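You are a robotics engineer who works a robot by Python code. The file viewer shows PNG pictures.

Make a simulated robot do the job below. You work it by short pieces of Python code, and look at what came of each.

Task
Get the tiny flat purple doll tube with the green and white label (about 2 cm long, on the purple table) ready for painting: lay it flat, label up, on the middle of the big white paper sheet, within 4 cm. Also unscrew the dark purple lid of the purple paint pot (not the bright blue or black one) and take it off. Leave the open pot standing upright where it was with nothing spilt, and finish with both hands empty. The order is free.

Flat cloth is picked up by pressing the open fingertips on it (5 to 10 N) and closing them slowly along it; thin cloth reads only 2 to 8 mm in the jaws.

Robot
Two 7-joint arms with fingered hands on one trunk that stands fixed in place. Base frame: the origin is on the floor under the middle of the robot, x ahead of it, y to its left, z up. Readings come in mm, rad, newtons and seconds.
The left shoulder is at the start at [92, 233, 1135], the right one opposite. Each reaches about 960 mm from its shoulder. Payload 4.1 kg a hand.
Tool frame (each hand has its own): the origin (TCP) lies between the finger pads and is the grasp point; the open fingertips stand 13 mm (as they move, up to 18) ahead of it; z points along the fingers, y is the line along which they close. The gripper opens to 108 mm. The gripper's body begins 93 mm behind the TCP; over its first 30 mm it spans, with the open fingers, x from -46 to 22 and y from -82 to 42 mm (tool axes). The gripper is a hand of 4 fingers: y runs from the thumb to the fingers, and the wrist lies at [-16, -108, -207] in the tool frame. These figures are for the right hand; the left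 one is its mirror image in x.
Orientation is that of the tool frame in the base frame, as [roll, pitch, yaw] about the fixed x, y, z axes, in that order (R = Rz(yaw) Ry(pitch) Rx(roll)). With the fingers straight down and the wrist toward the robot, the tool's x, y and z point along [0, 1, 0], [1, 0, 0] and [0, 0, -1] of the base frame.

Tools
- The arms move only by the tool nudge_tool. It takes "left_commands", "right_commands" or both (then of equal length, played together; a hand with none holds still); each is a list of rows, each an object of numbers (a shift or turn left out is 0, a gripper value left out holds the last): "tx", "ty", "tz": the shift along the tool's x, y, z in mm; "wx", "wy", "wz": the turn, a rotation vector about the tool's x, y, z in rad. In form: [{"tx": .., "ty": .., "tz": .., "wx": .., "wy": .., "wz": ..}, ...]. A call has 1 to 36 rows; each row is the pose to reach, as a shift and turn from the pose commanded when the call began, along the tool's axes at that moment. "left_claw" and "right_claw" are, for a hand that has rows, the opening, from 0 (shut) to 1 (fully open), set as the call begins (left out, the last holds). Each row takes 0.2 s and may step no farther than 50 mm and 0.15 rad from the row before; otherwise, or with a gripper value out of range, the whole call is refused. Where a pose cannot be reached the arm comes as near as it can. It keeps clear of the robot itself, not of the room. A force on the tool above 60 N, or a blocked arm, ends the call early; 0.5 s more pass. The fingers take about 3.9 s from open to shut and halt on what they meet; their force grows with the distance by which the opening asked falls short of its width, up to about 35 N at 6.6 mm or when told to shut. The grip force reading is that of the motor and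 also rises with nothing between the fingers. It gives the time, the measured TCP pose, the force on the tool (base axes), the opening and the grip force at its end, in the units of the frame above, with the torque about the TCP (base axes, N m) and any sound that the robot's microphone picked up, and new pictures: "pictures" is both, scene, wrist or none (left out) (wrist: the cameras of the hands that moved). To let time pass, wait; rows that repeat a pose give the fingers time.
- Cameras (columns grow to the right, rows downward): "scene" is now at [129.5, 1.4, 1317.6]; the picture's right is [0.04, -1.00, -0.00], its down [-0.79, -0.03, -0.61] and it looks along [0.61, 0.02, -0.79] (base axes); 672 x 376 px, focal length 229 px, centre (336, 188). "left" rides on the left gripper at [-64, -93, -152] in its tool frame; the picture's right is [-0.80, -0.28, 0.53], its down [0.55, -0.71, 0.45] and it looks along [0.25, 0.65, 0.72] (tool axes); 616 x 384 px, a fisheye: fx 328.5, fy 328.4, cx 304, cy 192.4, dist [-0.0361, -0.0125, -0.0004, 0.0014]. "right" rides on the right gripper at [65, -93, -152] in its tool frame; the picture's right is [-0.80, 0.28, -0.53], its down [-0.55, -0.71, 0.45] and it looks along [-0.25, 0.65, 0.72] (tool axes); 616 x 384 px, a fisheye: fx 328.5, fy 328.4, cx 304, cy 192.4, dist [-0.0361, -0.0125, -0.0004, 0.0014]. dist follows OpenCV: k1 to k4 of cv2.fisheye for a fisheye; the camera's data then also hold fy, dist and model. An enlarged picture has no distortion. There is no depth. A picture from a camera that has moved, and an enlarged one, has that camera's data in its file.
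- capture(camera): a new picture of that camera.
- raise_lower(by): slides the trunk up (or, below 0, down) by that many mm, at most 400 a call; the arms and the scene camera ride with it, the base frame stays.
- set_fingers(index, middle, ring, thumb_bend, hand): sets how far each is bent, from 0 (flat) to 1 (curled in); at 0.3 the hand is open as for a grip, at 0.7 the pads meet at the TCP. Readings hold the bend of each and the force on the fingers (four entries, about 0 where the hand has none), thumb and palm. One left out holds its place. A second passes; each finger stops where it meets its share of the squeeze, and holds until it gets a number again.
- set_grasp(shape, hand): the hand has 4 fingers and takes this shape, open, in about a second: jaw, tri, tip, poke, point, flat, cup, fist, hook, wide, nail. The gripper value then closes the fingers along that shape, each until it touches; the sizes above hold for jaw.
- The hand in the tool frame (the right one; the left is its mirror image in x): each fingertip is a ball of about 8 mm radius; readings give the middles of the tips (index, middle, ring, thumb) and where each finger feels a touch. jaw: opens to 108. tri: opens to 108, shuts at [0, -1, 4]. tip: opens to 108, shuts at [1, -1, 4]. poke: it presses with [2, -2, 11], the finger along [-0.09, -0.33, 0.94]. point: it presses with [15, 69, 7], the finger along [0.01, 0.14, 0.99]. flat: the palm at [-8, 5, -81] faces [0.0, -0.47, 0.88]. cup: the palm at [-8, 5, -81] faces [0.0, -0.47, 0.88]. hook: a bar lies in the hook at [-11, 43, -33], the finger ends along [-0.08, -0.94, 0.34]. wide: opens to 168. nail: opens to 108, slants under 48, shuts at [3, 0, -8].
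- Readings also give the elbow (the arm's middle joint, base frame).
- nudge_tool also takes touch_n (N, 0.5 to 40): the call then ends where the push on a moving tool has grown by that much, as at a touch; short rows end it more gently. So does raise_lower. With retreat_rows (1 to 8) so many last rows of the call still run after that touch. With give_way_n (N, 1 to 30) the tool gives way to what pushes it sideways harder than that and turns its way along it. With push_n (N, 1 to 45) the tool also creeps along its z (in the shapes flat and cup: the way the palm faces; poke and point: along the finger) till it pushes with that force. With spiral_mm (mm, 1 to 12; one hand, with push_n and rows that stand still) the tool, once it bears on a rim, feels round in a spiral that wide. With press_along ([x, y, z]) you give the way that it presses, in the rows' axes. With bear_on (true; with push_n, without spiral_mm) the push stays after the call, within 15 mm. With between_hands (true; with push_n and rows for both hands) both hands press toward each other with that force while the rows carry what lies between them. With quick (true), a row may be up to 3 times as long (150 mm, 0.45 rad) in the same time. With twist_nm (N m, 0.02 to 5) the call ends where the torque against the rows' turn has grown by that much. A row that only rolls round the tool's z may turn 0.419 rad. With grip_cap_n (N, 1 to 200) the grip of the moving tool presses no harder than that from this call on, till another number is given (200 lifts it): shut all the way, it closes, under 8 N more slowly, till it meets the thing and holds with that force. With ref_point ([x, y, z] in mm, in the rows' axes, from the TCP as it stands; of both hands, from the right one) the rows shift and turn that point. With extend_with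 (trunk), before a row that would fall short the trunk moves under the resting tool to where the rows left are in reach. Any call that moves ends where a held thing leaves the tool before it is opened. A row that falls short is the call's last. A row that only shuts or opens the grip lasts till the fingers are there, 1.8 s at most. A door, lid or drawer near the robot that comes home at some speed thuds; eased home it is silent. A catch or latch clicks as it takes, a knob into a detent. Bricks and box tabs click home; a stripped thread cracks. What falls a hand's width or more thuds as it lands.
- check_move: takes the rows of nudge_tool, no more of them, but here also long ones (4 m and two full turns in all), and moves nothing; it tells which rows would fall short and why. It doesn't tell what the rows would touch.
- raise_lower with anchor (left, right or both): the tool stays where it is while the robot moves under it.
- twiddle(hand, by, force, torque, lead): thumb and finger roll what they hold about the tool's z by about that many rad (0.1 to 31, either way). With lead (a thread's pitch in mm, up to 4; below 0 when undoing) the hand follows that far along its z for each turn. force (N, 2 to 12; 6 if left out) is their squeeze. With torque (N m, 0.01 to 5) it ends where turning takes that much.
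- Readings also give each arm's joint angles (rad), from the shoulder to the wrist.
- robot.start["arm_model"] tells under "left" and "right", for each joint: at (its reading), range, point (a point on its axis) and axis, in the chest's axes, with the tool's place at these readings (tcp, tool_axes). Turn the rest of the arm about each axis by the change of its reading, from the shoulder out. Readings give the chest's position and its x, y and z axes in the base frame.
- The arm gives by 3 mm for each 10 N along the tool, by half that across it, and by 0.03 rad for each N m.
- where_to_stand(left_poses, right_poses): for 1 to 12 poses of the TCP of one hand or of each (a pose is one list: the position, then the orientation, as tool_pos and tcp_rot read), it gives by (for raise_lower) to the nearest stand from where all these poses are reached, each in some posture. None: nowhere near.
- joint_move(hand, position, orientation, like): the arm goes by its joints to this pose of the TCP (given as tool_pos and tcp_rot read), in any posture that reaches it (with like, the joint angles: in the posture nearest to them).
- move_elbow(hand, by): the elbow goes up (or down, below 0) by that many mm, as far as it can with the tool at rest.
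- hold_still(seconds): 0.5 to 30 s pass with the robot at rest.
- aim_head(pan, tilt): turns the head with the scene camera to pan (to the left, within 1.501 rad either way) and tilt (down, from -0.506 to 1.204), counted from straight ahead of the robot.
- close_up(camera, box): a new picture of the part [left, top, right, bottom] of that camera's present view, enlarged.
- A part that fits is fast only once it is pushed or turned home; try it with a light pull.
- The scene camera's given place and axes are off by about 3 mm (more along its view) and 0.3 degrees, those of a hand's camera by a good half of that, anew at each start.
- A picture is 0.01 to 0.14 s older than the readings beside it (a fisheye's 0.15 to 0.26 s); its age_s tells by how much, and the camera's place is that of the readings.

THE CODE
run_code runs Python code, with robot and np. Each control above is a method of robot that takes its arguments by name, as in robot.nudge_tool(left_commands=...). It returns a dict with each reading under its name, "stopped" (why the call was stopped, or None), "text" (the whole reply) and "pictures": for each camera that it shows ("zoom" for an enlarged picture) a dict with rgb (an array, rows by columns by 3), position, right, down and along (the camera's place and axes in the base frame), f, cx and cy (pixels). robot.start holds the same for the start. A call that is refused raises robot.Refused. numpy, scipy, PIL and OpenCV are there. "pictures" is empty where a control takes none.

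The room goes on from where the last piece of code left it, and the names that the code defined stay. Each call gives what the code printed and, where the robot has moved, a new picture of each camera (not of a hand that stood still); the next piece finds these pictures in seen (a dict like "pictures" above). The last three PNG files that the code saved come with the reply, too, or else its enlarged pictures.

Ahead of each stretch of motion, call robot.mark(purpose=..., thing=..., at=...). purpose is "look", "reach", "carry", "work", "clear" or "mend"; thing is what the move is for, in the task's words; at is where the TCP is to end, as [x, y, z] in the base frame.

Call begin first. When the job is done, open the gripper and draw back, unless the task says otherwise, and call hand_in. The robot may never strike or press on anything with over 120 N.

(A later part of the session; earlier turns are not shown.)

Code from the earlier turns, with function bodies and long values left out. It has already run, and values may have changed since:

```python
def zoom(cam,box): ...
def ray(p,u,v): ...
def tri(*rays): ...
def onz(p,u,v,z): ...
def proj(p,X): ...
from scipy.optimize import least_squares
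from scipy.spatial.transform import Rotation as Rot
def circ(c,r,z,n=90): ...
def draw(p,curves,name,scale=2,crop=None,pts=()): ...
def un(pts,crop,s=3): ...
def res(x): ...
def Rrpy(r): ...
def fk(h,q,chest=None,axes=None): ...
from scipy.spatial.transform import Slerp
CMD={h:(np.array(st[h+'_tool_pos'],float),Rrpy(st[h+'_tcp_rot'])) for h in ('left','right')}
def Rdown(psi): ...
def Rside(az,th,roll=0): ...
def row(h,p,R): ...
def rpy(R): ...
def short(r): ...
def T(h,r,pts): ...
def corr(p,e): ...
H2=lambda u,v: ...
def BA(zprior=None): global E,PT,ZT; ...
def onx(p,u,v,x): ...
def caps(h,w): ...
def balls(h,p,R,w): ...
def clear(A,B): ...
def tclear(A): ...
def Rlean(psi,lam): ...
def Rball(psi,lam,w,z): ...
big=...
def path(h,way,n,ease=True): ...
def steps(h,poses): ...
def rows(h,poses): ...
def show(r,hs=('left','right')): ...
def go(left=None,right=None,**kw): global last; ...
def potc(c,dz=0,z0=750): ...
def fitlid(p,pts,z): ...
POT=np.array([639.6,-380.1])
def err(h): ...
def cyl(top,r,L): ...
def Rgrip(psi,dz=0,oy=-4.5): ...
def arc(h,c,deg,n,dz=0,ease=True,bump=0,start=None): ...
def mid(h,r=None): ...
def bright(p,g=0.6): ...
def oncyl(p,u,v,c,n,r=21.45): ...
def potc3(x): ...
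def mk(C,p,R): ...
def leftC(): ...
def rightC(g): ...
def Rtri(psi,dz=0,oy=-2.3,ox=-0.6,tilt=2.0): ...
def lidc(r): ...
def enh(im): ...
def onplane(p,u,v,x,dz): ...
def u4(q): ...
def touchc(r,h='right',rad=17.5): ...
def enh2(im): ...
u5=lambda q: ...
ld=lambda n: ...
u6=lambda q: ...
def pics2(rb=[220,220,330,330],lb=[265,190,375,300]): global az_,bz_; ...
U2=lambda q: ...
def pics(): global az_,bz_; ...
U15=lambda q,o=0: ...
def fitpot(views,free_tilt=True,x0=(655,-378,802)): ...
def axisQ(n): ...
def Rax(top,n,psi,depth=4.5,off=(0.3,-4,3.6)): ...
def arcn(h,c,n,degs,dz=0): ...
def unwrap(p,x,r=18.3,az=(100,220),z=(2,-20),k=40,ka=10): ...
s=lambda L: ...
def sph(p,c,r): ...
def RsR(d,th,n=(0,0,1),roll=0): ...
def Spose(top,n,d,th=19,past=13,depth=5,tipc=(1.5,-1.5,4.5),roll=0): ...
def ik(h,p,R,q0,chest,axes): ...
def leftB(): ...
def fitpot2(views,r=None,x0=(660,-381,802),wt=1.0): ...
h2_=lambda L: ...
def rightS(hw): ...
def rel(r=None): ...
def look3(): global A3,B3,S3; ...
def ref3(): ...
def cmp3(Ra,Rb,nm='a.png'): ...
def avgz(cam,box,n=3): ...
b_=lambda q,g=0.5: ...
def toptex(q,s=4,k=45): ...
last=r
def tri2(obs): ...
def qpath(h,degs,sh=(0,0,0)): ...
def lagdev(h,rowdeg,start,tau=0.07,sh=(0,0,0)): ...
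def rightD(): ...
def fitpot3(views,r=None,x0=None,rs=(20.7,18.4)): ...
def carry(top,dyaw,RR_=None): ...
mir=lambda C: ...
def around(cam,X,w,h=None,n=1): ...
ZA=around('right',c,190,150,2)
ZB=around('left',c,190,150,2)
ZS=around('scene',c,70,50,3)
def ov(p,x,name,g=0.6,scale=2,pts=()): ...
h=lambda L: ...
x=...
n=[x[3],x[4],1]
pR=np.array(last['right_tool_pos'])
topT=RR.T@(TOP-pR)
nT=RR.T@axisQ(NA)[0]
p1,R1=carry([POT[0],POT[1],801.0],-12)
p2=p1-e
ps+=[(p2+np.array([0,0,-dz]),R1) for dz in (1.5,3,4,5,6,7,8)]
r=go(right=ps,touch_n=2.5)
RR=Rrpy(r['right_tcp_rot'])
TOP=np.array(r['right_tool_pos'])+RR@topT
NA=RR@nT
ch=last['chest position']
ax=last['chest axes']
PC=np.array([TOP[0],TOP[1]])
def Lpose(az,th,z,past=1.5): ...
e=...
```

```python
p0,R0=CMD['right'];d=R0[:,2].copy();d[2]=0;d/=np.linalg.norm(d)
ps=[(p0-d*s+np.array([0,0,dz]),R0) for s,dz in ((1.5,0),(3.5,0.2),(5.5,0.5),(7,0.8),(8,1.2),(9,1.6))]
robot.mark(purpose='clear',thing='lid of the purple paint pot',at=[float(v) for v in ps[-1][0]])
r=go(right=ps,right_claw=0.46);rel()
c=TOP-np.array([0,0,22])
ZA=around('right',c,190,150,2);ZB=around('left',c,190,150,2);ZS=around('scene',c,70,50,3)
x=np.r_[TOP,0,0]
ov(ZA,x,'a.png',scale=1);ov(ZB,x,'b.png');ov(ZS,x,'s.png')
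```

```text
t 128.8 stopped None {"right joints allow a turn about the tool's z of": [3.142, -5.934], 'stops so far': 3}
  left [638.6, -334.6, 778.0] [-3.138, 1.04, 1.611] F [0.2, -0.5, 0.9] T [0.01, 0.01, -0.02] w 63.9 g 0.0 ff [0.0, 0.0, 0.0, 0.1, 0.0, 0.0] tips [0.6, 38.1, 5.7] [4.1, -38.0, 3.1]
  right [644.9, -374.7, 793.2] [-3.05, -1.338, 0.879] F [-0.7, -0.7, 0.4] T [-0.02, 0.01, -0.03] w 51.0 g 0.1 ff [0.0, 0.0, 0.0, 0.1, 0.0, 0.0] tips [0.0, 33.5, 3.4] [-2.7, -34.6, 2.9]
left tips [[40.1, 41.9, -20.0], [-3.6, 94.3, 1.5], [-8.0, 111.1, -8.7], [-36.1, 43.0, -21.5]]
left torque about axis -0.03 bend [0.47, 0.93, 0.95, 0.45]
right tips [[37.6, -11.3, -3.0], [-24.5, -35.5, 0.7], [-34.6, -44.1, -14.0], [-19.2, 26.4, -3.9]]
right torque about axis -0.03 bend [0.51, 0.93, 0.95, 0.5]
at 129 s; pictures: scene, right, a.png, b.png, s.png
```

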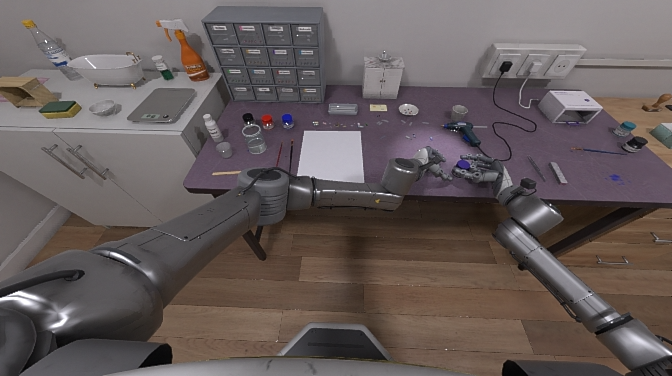

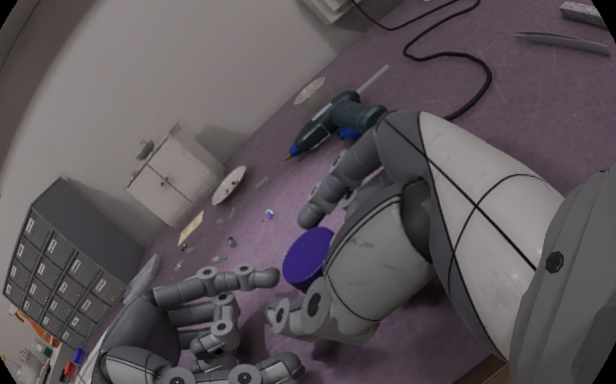

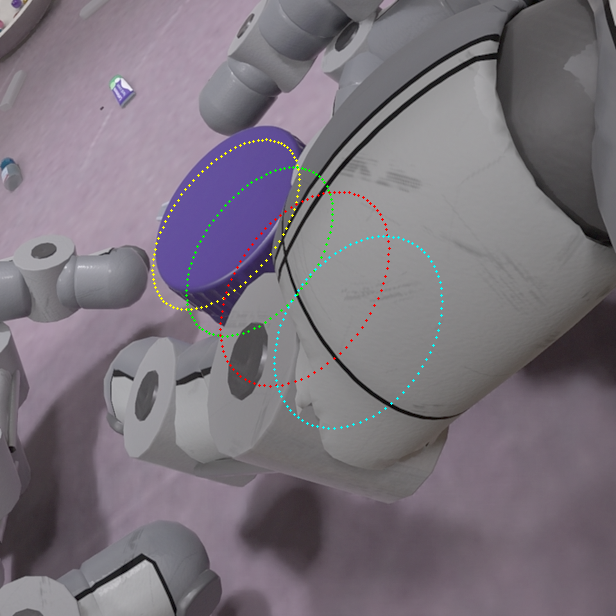

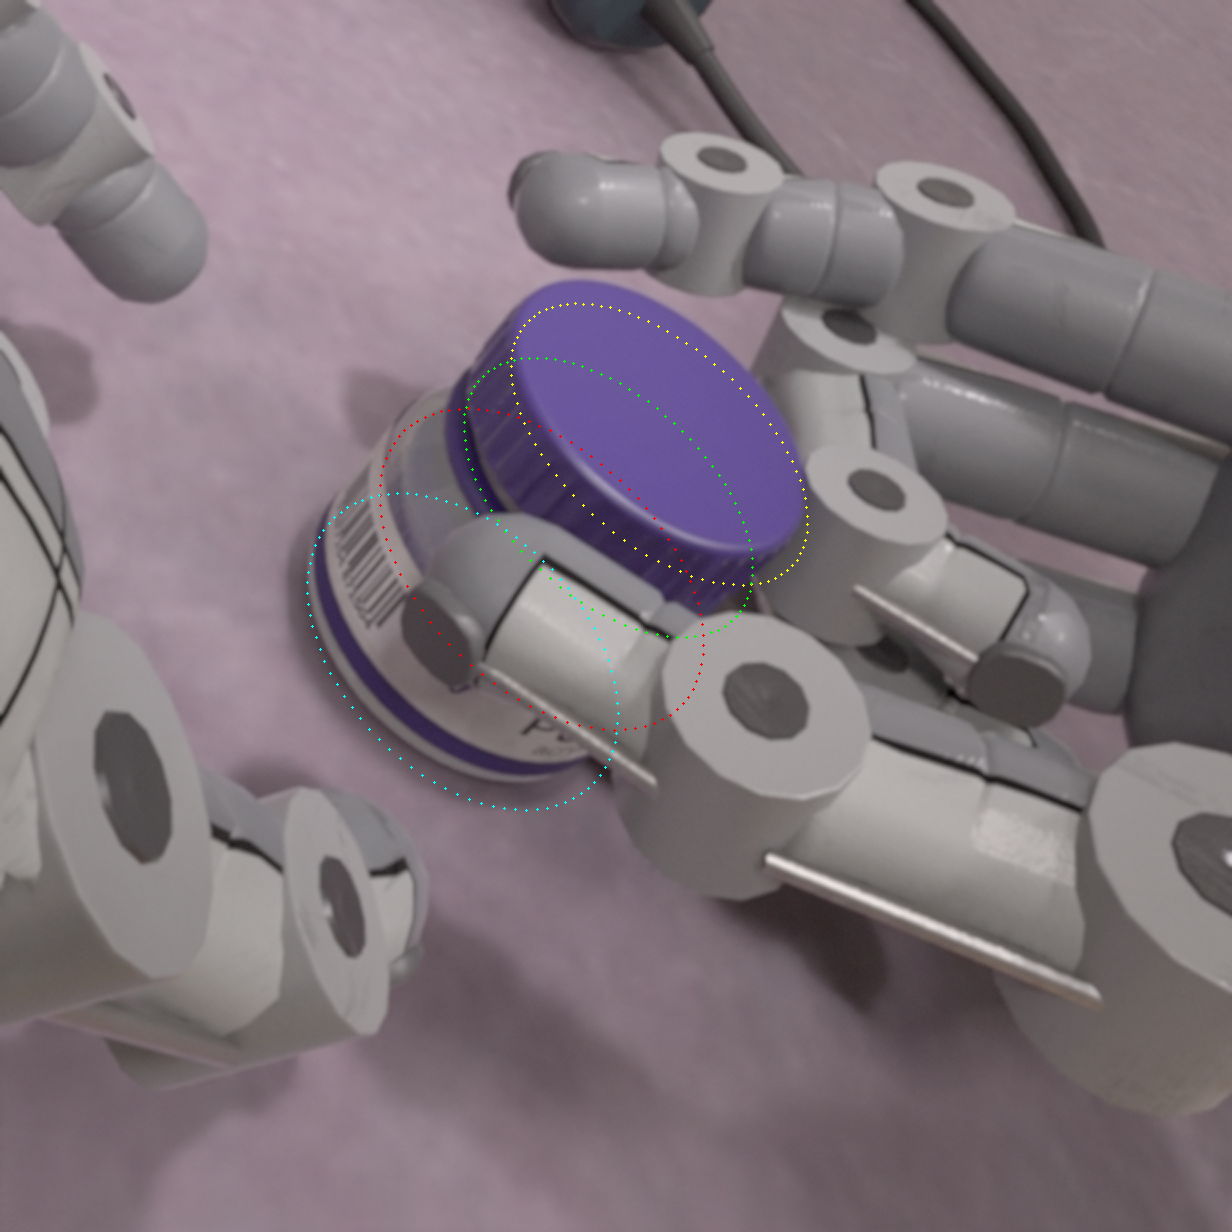

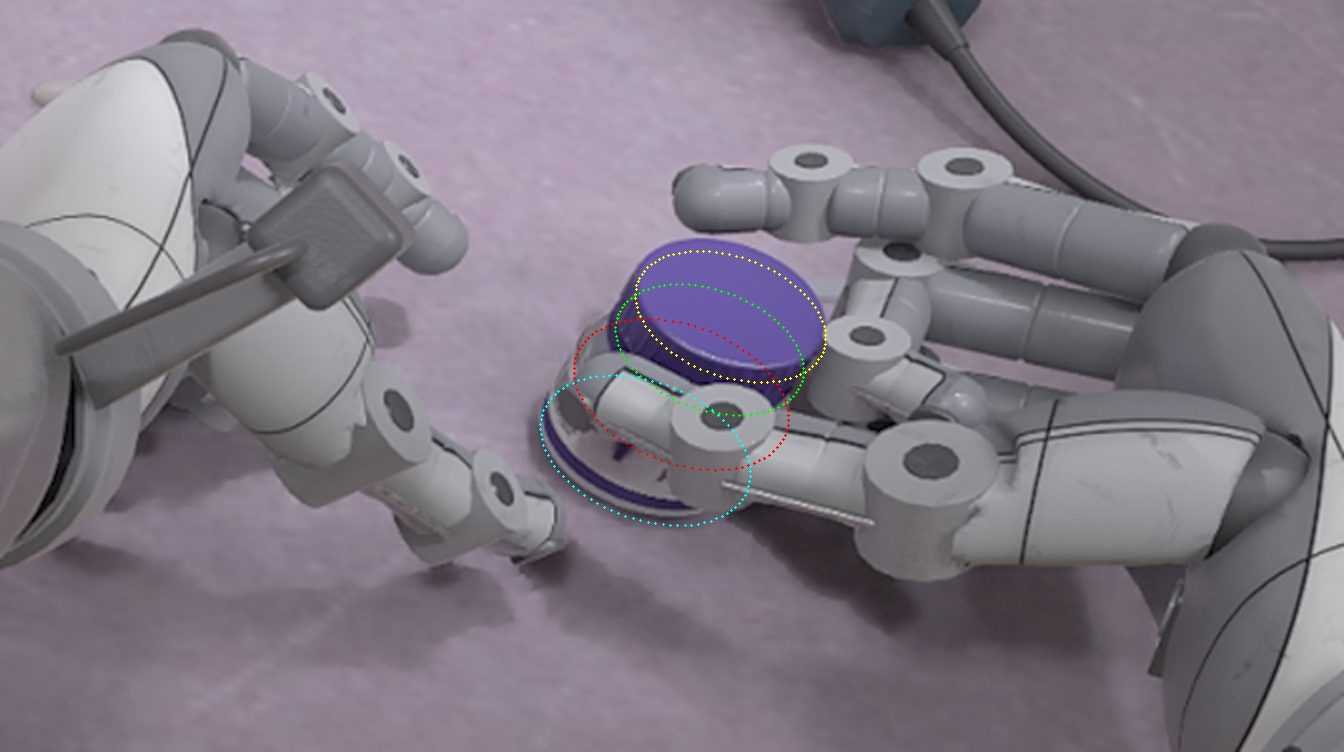

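```python
x=fitpot3([(ZA,dict(top=[(157,250),(175,195),(215,145),(260,127),(295,138),(170,283),(200,289),(250,252)])),
 (ZB,dict(top=h([(518,335),(545,290),(590,281),(680,315),(760,392),(803,480),(790,535),(730,547),(650,515),(575,450),(530,390)]),lb=h([(467,385),(480,445),(510,490)]))),
 (ZS,dict(top=h([(634,285),(690,240),(770,255),(825,325),(790,365),(700,353)])))])
n=[0,0,1]
print(oncyl(ZS,311,225,x[:3],n),oncyl(ZB,193,303,x[:3],n),oncyl(ZB,176,252,x[:3],n))
ov(ZB,np.r_[x[:3],0,0],'b.png')
```

```text
[ 640.357 -381.297  795.467    0.009   -0.006] 0.5150771859215807
(np.float64(136.16982154627271), np.float64(-29.934770468088573)) (np.float64(106.02847018246162), np.float64(-31.40526023051791)) (np.float64(68.5490711143174), np.float64(-31.594423699779668))
at 129 s; pictures: b.png
```

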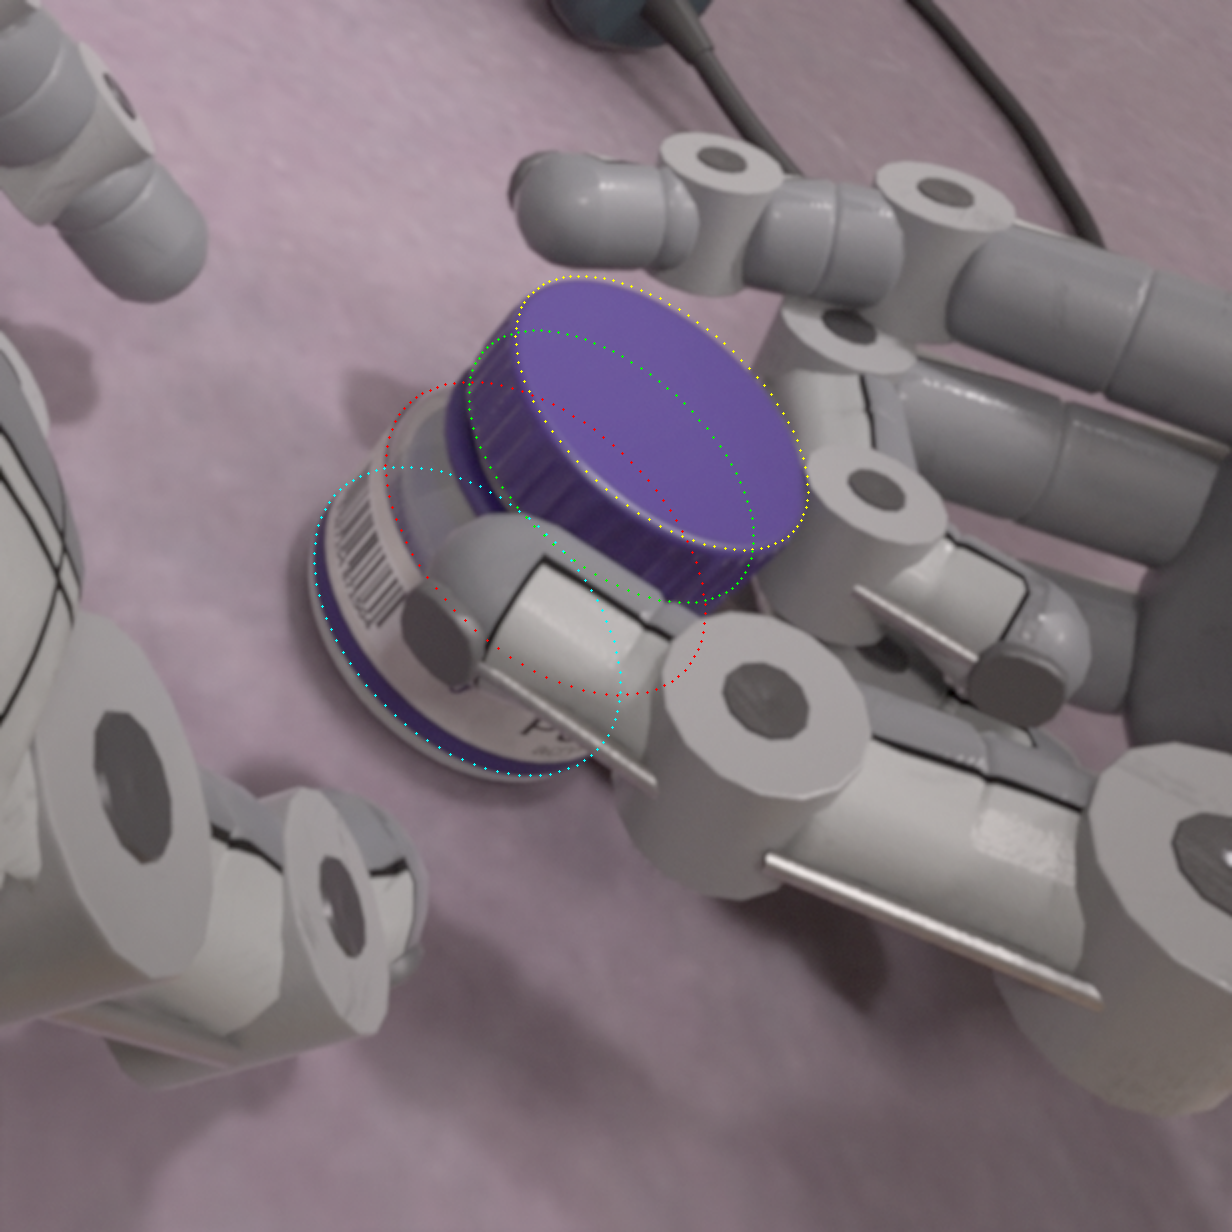

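```python
TOP=np.array([640.1,-381.1,794.9]);NA=[0,0,1];PC=TOP[:2].copy()
pL,RL=Lpose(-90,32,770.5,past=0)
pT,RT=Rax(TOP,(0,0,1),8,depth=-24,off=(-1.0,-0.5,3.3))
p0,R0=CMD['right']
S=Slerp([0,1],Rot.from_matrix([R0,RT]))
N=16
psR=path('right',[(p0-d*3+[0,0,20],S(0.1).as_matrix()),(pT+[0,-3,8],S(0.55).as_matrix()),(pT,RT)],N)
psL=[CMD['left']]*6+path('left',[(pL,RL)],N-6)
print(steps('right',psR),steps('left',psL))
pot=mk([('lid',(0,0,-5),(0,0,-5),5)]+[('lid',(13.5*np.cos(a),13.5*np.sin(a),-5),(13.5*np.cos(a),13.5*np.sin(a),-5),5.5) for a in np.linspace(0,6.28,24)]+[('body',(16.5*np.cos(a),16.5*np.sin(a),-22),(16.5*np.cos(a),16.5*np.sin(a),-40),5) for a in np.linspace(0,6.28,24)],TOP,np.eye(3))
q=np.array(last['right_joint angles'])
for (p,R),(pl,Rl) in zip(psR,psL):
    A=mk(rightS(34),p,R);B=mk(mir(rightS(38)),pl,Rl);q,e=ik('right',p,R,q,ch,ax)
    print(p.round(),clear(A,B),clear(A,pot),clear(B,pot),q.round(2),fk('right',q,ch,ax)[2][5].round())
print(robot.check_move(left_commands=rows('left',psL),right_commands=rows('right',psR))['text'])
```

```text
(np.float64(9.501693195702705), np.float64(0.11740313607123602)) (np.float64(5.522102214045257), np.float64(0.004328416544946146))
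[ 642. -374.  802.] (18.6, 'ttip', 'ttip') (6.4, 'mmid', 'lid') (27.4, 'itip', 'body') [ 0.03  0.94 -0.39  1.73 -0.01 -0.06  2.3 ] [ 441. -485.  845.]
[ 642. -376.  812.] (26.0, 'ttip', 'ttip') (14.7, 'ttip', 'lid') (27.4, 'itip', 'body') [ 0.05  1.02 -0.44  1.75  0.   -0.07  2.3 ] [ 444. -489.  864.]
[ 641. -377.  816.] (29.9, 'ttip', 'ttip') (16.2, 'ttip', 'lid') (27.4, 'itip', 'body') [ 0.09  1.1  -0.49  1.76  0.01 -0.08  2.3 ] [ 449. -493.  880.]
[ 641. -378.  820.] (33.8, 'ttip', 'ttip') (17.7, 'ttip', 'lid') (27.4, 'itip', 'body') [ 0.14  1.19 -0.57  1.78  0.02 -0.09  2.3 ] [ 454. -496.  898.]
[ 641. -380.  824.] (37.7, 'ttip', 'ttip') (19.3, 'ttip', 'lid') (27.4, 'itip', 'body') [ 0.21  1.27 -0.67  1.79  0.03 -0.09  2.29] [ 461. -498.  916.]
[ 641. -381.  827.] (41.5, 'ttip', 'ttip') (20.7, 'ttip', 'lid') (27.4, 'itip', 'body') [ 0.31  1.36 -0.8   1.8   0.05 -0.1   2.27] [ 469. -498.  934.]
[ 641. -382.  829.] (43.6, 'ttip', 'ttip') (22.1, 'ttip', 'lid') (25.3, 'itip', 'body') [ 0.45  1.43 -0.96  1.82  0.08 -0.11  2.23] [ 477. -496.  952.]
[ 640. -383.  830.] (44.5, 'ttip', 'ttip') (22.9, 'ttip', 'lid') (22.6, 'itip', 'body') [ 0.63  1.49 -1.17  1.84  0.13 -0.12  2.16] [ 485. -491.  968.]
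[ 640. -383.  830.] (43.8, 'ttip', 'tip') (23.4, 'ttip', 'lid') (19.7, 'itip', 'body') [ 0.83  1.52 -1.4   1.86  0.21 -0.15  2.06] [ 494. -483.  983.]
[ 640. -383.  830.] (42.2, 'ttip', 'tip') (23.8, 'ttip', 'lid') (16.6, 'itip', 'body') [ 1.03  1.53 -1.61  1.89  0.31 -0.19  1.93] [ 502. -474.  995.]
[ 640. -383.  829.] (40.3, 'ttip', 'tip') (23.9, 'ttip', 'lid') (13.8, 'itip', 'body') [ 1.2   1.52 -1.78  1.91  0.41 -0.24  1.79] [ 510. -464. 1006.]
[ 640. -382.  828.] (38.1, 'ttip', 'tip') (23.9, 'ttip', 'lid') (11.8, 'itip', 'body') [ 1.32  1.5  -1.9   1.93  0.5  -0.3   1.67] [ 517. -452. 1015.]
[ 640. -382.  827.] (34.3, 'itip', 'ipip') (23.7, 'ttip', 'lid') (10.1, 'itip', 'body') [ 1.41  1.48 -1.98  1.95  0.56 -0.35  1.56] [ 523. -441. 1021.]
[ 640. -381.  825.] (28.3, 'itip', 'ipip') (23.2, 'ttip', 'lid') (9.5, 'itip', 'body') [ 1.48  1.46 -2.04  1.96  0.61 -0.4   1.49] [ 528. -429. 1025.]
[ 640. -381.  824.] (23.1, 'itip', 'ipip') (22.6, 'ttip', 'lid') (8.6, 'ttip', 'body') [ 1.52  1.43 -2.07  1.96  0.64 -0.44  1.43] [ 532. -419. 1028.]
[ 640. -380.  822.] (19.1, 'itip', 'ipip') (21.9, 'ttip', 'lid') (8.3, 'ttip', 'body') [ 1.55  1.41 -2.1   1.97  0.66 -0.47  1.39] [ 535. -411. 1029.]
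every row is in reach
left fingertips at the last pose, as now bent (base frame): [[681.0, -381.0, 768.0], [637.0, -330.0, 790.0], [632.0, -313.0, 780.0], [605.0, -380.0, 766.0]]
right fingertips at the last pose, as now bent (base frame): [[675.0, -376.0, 818.0], [640.0, -391.0, 873.0], [638.0, -409.0, 882.0], [609.0, -389.0, 819.0]]
at 129 s; pictures: scene
```

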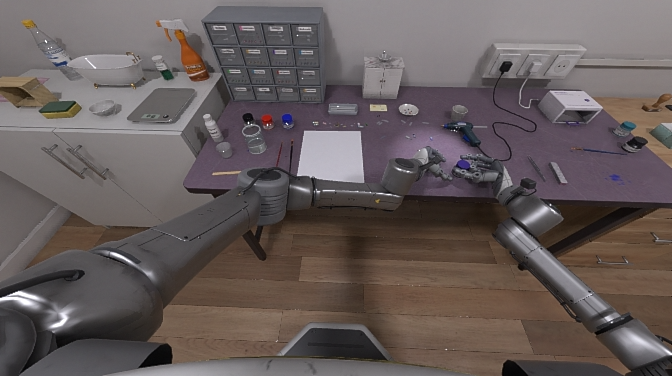

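```python
psL=[CMD['left']]*6+path('left',[(pL+[-1,0,0.5],RL)],N-6)
robot.mark(purpose='reach',thing='lid of the purple paint pot',at=[float(v) for v in pT])
r=go(left=psL,right=psR);rel();print(err('left'),err('right'),r['right_joint angles'])
c=TOP-np.array([0,0,22])
ZA=around('right',c,190,150,2);ZB=around('left',c,220,170,2);ZS=around('scene',c,70,50,3)
x=np.r_[TOP,0,0]
ov(ZA,x,'a.png');ov(ZB,x,'b.png');ov(ZS,x,'s.png')
```

```text
t 132.4 stopped None {"left joints allow a turn about the tool's z of": [0.175, -1.047], "right joints allow a turn about the tool's z of": [2.269, -0.349], 'stops so far': 3}
  left [641.6, -378.1, 771.5] [3.137, 1.007, 1.601] F [0.3, -0.6, 0.3] T [0.02, 0.01, -0.01] w 63.9 g 0.1 ff [0.1, 0.0, 0.0, 0.1, 0.1, 0.1] tips [0.6, 38.1, 5.7] [4.1, -38.0, 3.1]
  right [642.0, -380.8, 822.5] [-3.141, -0.006, 1.706] F [1.0, -0.5, 0.5] T [0.01, 0.0, 0.0] w 50.3 g 0.1 ff [0.1, 0.0, 0.0, 0.0, 0.0, 0.0] tips [0.0, 33.5, 3.4] [-3.6, -32.5, 3.0]
left tips [[39.7, -0.2, -26.9], [-3.9, 51.7, -3.9], [-8.2, 68.8, -13.6], [-36.5, 1.3, -28.6]]
left torque about axis -0.01 bend [0.47, 0.93, 0.95, 0.45]
right tips [[35.1, 4.8, 24.2], [-0.7, -10.3, 78.4], [-1.4, -28.0, 87.4], [-29.8, -7.6, 24.6]]
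right torque about axis -0.0 bend [0.51, 0.93, 0.95, 0.51]
[2.    0.572 0.5  ] [ 1.544 -0.76   0.3  ] [1.637, 1.4, -2.227, 1.962, 0.59, -0.422, 1.492]
at 132 s; pictures: scene, right, left, a.png, b.png, s.png
```

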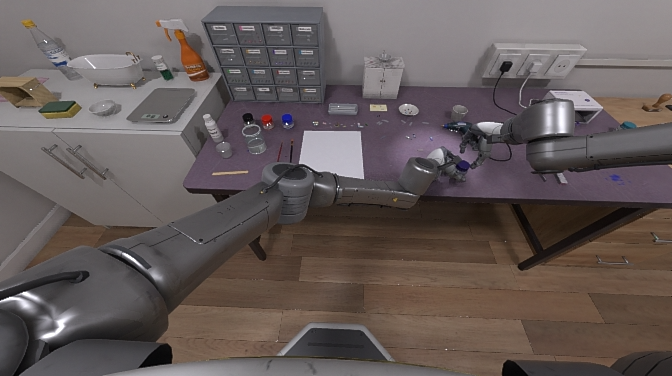

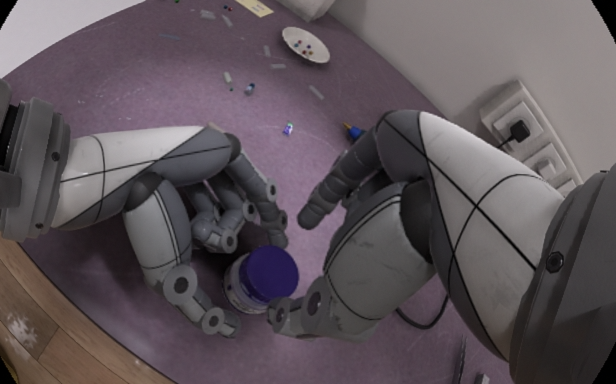

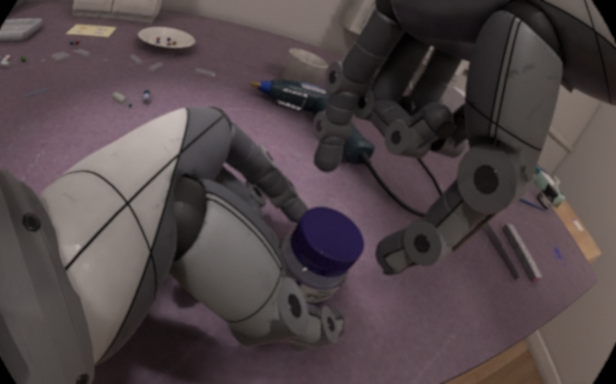

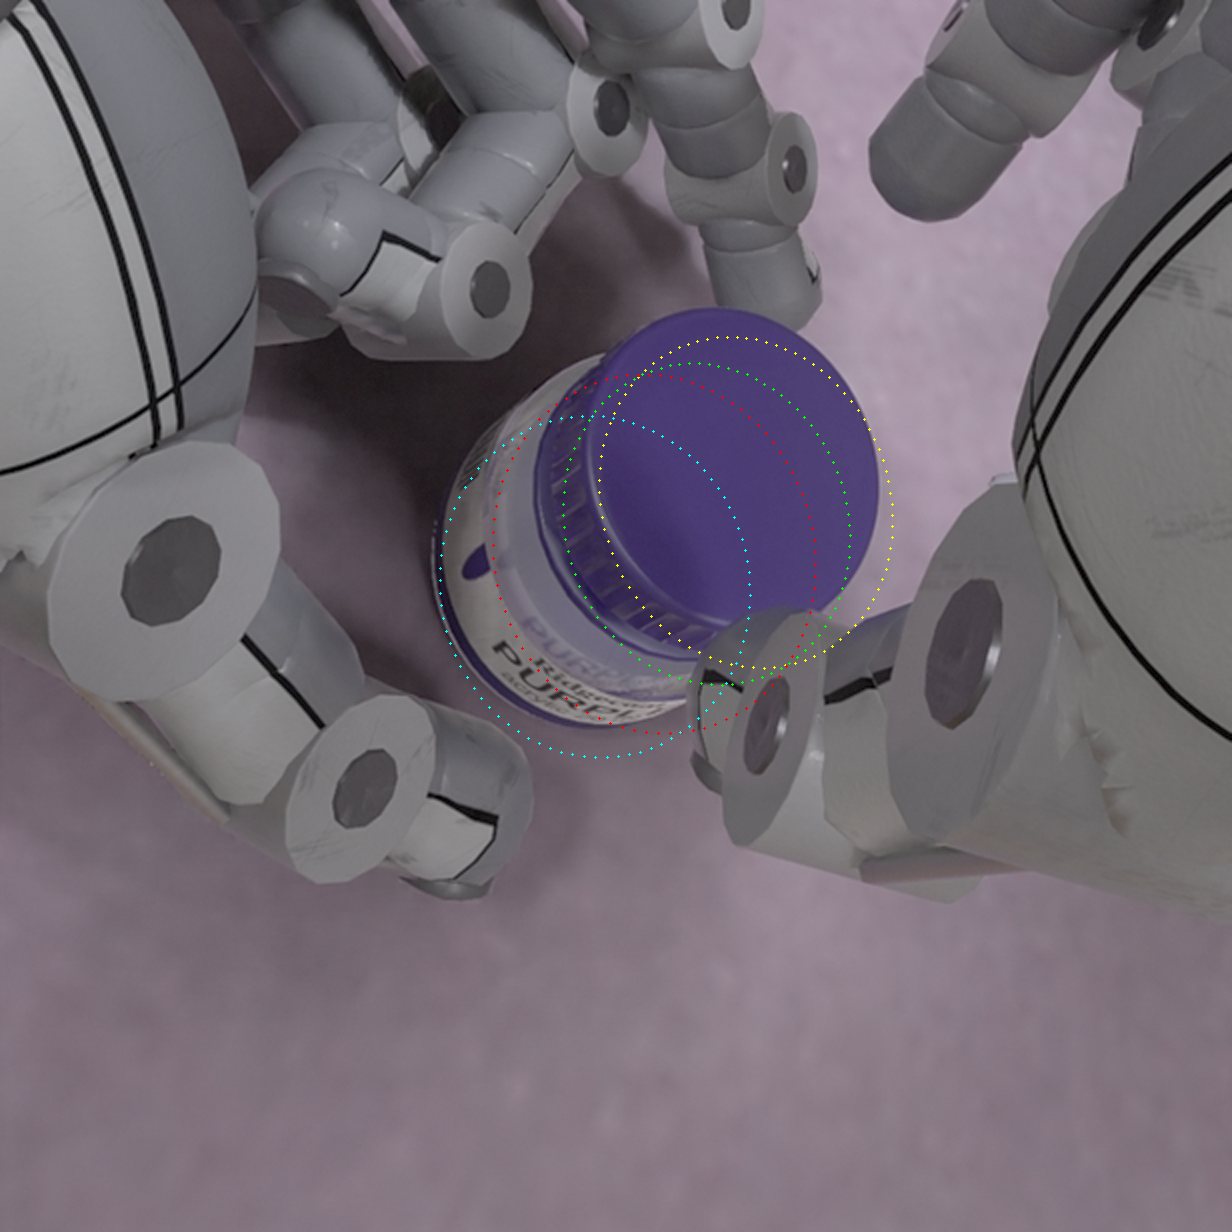

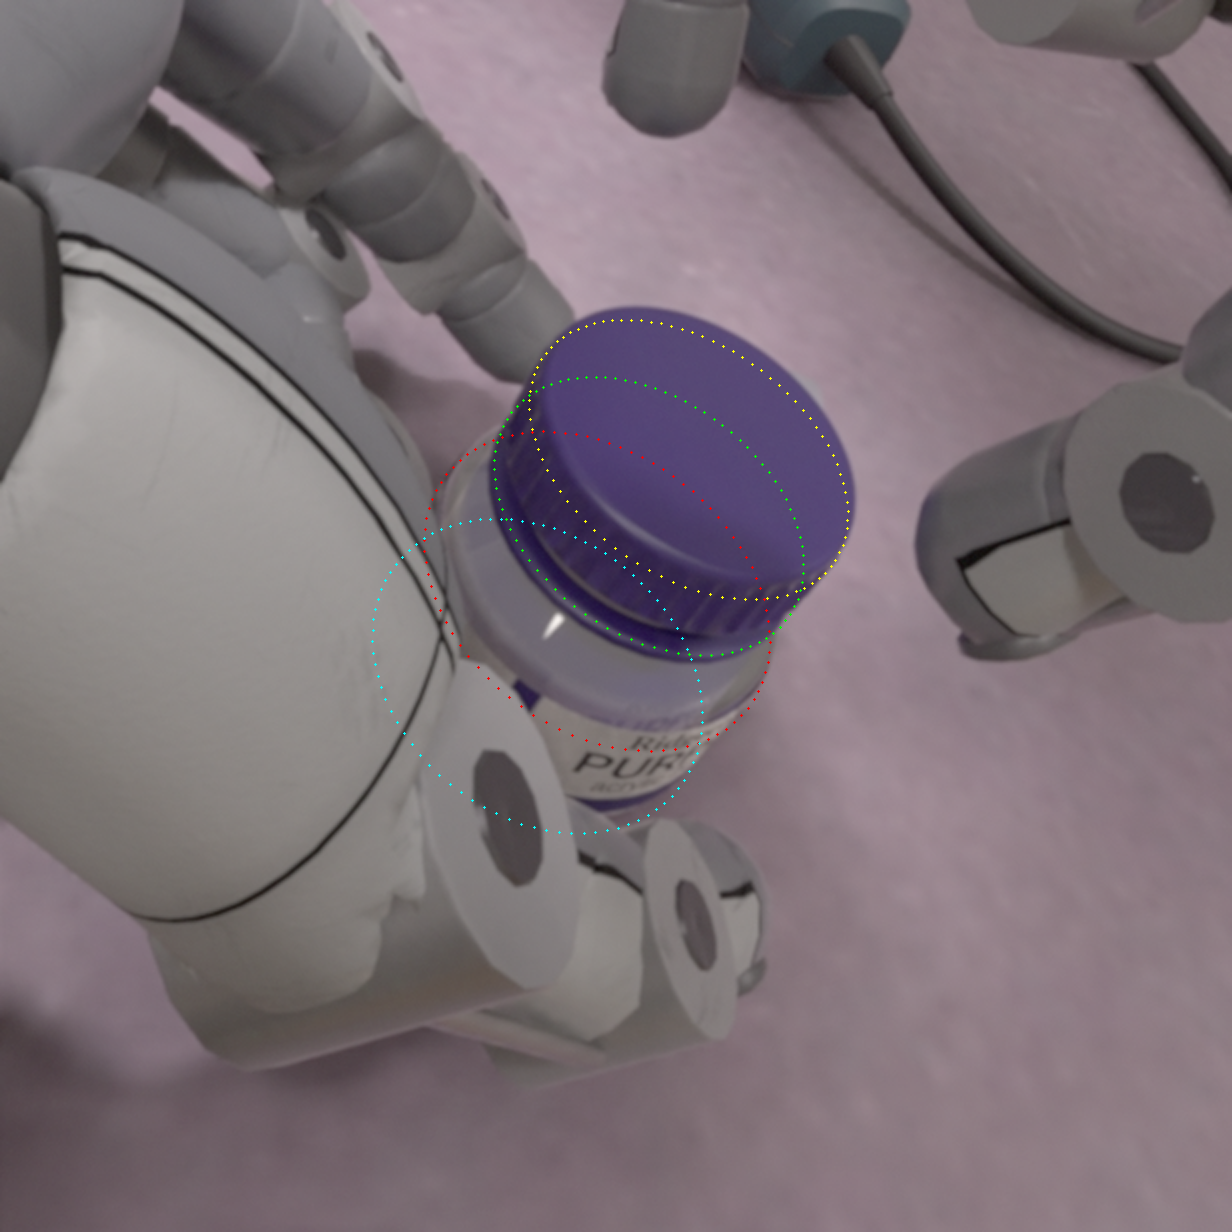

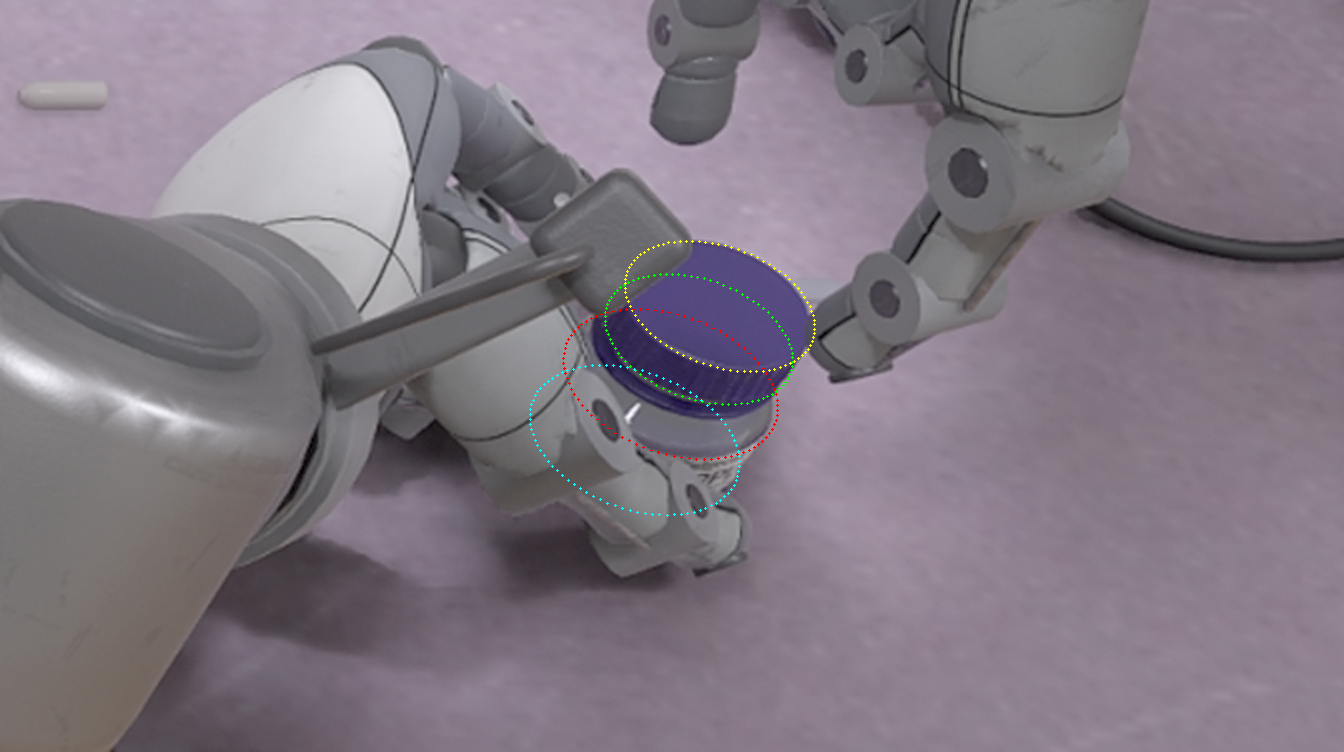

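```python
def fitxy(p,D,z=794.9):
    def f(x):
        out=[]
        for k,(rr,dz) in dict(top=(18.2,-0.4),lb=(18.2,-9.9),lt=(21.45,-23.6)).items():
            for u,v in D.get(k,[]):
                o,d_=ray(p,u,v);X=o+d_*(z+dz-o[2])/d_[2];out.append(np.linalg.norm(X[:2]-x)-rr)
        return out
    s=least_squares(f,TOP[:2]);return s.x.round(1),round(s.fun.std(),2),round(s.fun.mean(),2)
DA=dict(top=h([(590,440),(610,355),(660,318),(720,307),(790,335),(850,400),(879,490),(865,565),(830,607),(720,620),(660,590),(612,530)]))
DB=dict(top=h([(535,385),(560,332),(640,306),(740,337),(820,405),(855,490),(835,555),(770,582),(690,570),(615,522),(560,455)]))
DS=dict(top=h([(700,241),(770,265),(812,320),(790,362),(720,368),(660,340)]))
for z in (793.5,794.9,796.5):
    print(z,fitxy(ZA,DA,z),fitxy(ZB,DB,z),fitxy(ZS,DS,z))
x=fitpot3([(ZA,DA),(ZB,DB),(ZS,DS)])
cA=np.r_[fitxy(ZA,DA)[0],794.9]
print(oncyl(ZA,238,281,cA,n),oncyl(ZB,263,348,np.r_[fitxy(ZB,DB)[0],794.9],n))
```

```text
793.5 (array([ 643.5, -378.4]), np.float64(0.58), np.float64(0.18)) (array([ 643.7, -384.4]), np.float64(0.22), np.float64(0.83)) (array([ 641.8, -382.4]), np.float64(0.16), np.float64(0.22))
794.9 (array([ 642.7, -378. ]), np.float64(0.58), np.float64(0.04)) (array([ 642.5, -383.2]), np.float64(0.2), np.float64(0.6)) (array([ 640.5, -381.3]), np.float64(0.15), np.float64(0.18))
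796.5 (array([ 641.8, -377.6]), np.float64(0.57), np.float64(-0.12)) (array([ 641.2, -381.9]), np.float64(0.19), np.float64(0.34)) (array([ 638.9, -380.1]), np.float64(0.13), np.float64(0.13))
[ 638.843 -378.099  799.232   -0.001   -0.003] 1.4242926985887563
(np.float64(138.7738492488197), np.float64(-27.60532535410232)) (np.float64(137.6635625424889), np.float64(-25.746942331838795))
at 132 s; pictures: none, as the robot has not moved
```

```python
p0,R0=CMD['left']
ps=[(p0+np.array([-1.2,-0.8,-3.0])*s,R0) for s in (0.5,1,1,1)]
robot.mark(purpose='reach',thing='purple paint pot',at=[float(v) for v in ps[-1][0]])
r=go(left=ps,left_claw=0,grip_cap_n=13);rel();print(err('left'),err('right'))
ZA=around('right',c,190,150,2);ZB=around('left',c,220,170,2);ZS=around('scene',c,70,50,3)
x=np.r_[TOP,0,0]
ov(ZA,x,'a.png');ov(ZB,x,'b.png');ov(ZS,x,'s.png')
```

```text
t 133.7 stopped None {'left_mean force': [-0.12, -0.07, -0.34], 'left_touch': [[-0.4, 16.2, 5.0], None, None, [3.1, -23.5, 2.8]], 'right_mean force': [-0.28, 0.01, -0.27], "left joints allow a turn about the tool's z of": [0.175, -1.047], 'stops so far': 3}
  left [640.8, -378.9, 769.4] [3.137, 1.007, 1.601] F [-0.6, 0.0, -0.8] T [0.0, -0.02, 0.02] w 35.9 g 2.7 ff [1.3, 0.0, 0.0, 0.0, 1.2, 0.1] tips [-0.1, 23.3, 5.6] [3.0, -31.9, 2.8]
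  right [641.9, -381.0, 822.4] [-3.141, -0.006, 1.706] F [0.1, -1.1, 0.1] T [-0.02, 0.02, 0.0] w 50.3 g 0.0 ff [0.0, 0.0, 0.0, 0.0, 0.1, 0.0] tips [0.0, 33.5, 3.4] [-3.6, -32.5, 3.0]
left tips [[24.2, -1.8, -28.4], [-5.1, 50.0, -5.7], [-9.0, 68.0, -15.7], [-31.1, 0.4, -29.6]]
left touch [[17.0, -1.7, -27.8], [-22.8, 0.7, -29.7]]
left torque about axis 0.02 bend [0.58, 0.93, 0.95, 0.53]
right tips [[35.0, 4.6, 24.1], [-0.8, -10.5, 78.3], [-1.5, -28.2, 87.3], [-29.9, -7.8, 24.5]]
right torque about axis -0.0 bend [0.51, 0.93, 0.95, 0.51]
[2.4   0.572 1.4  ] [ 1.444 -0.96   0.2  ]
at 134 s; pictures: scene, left, a.png, b.png, s.png
```

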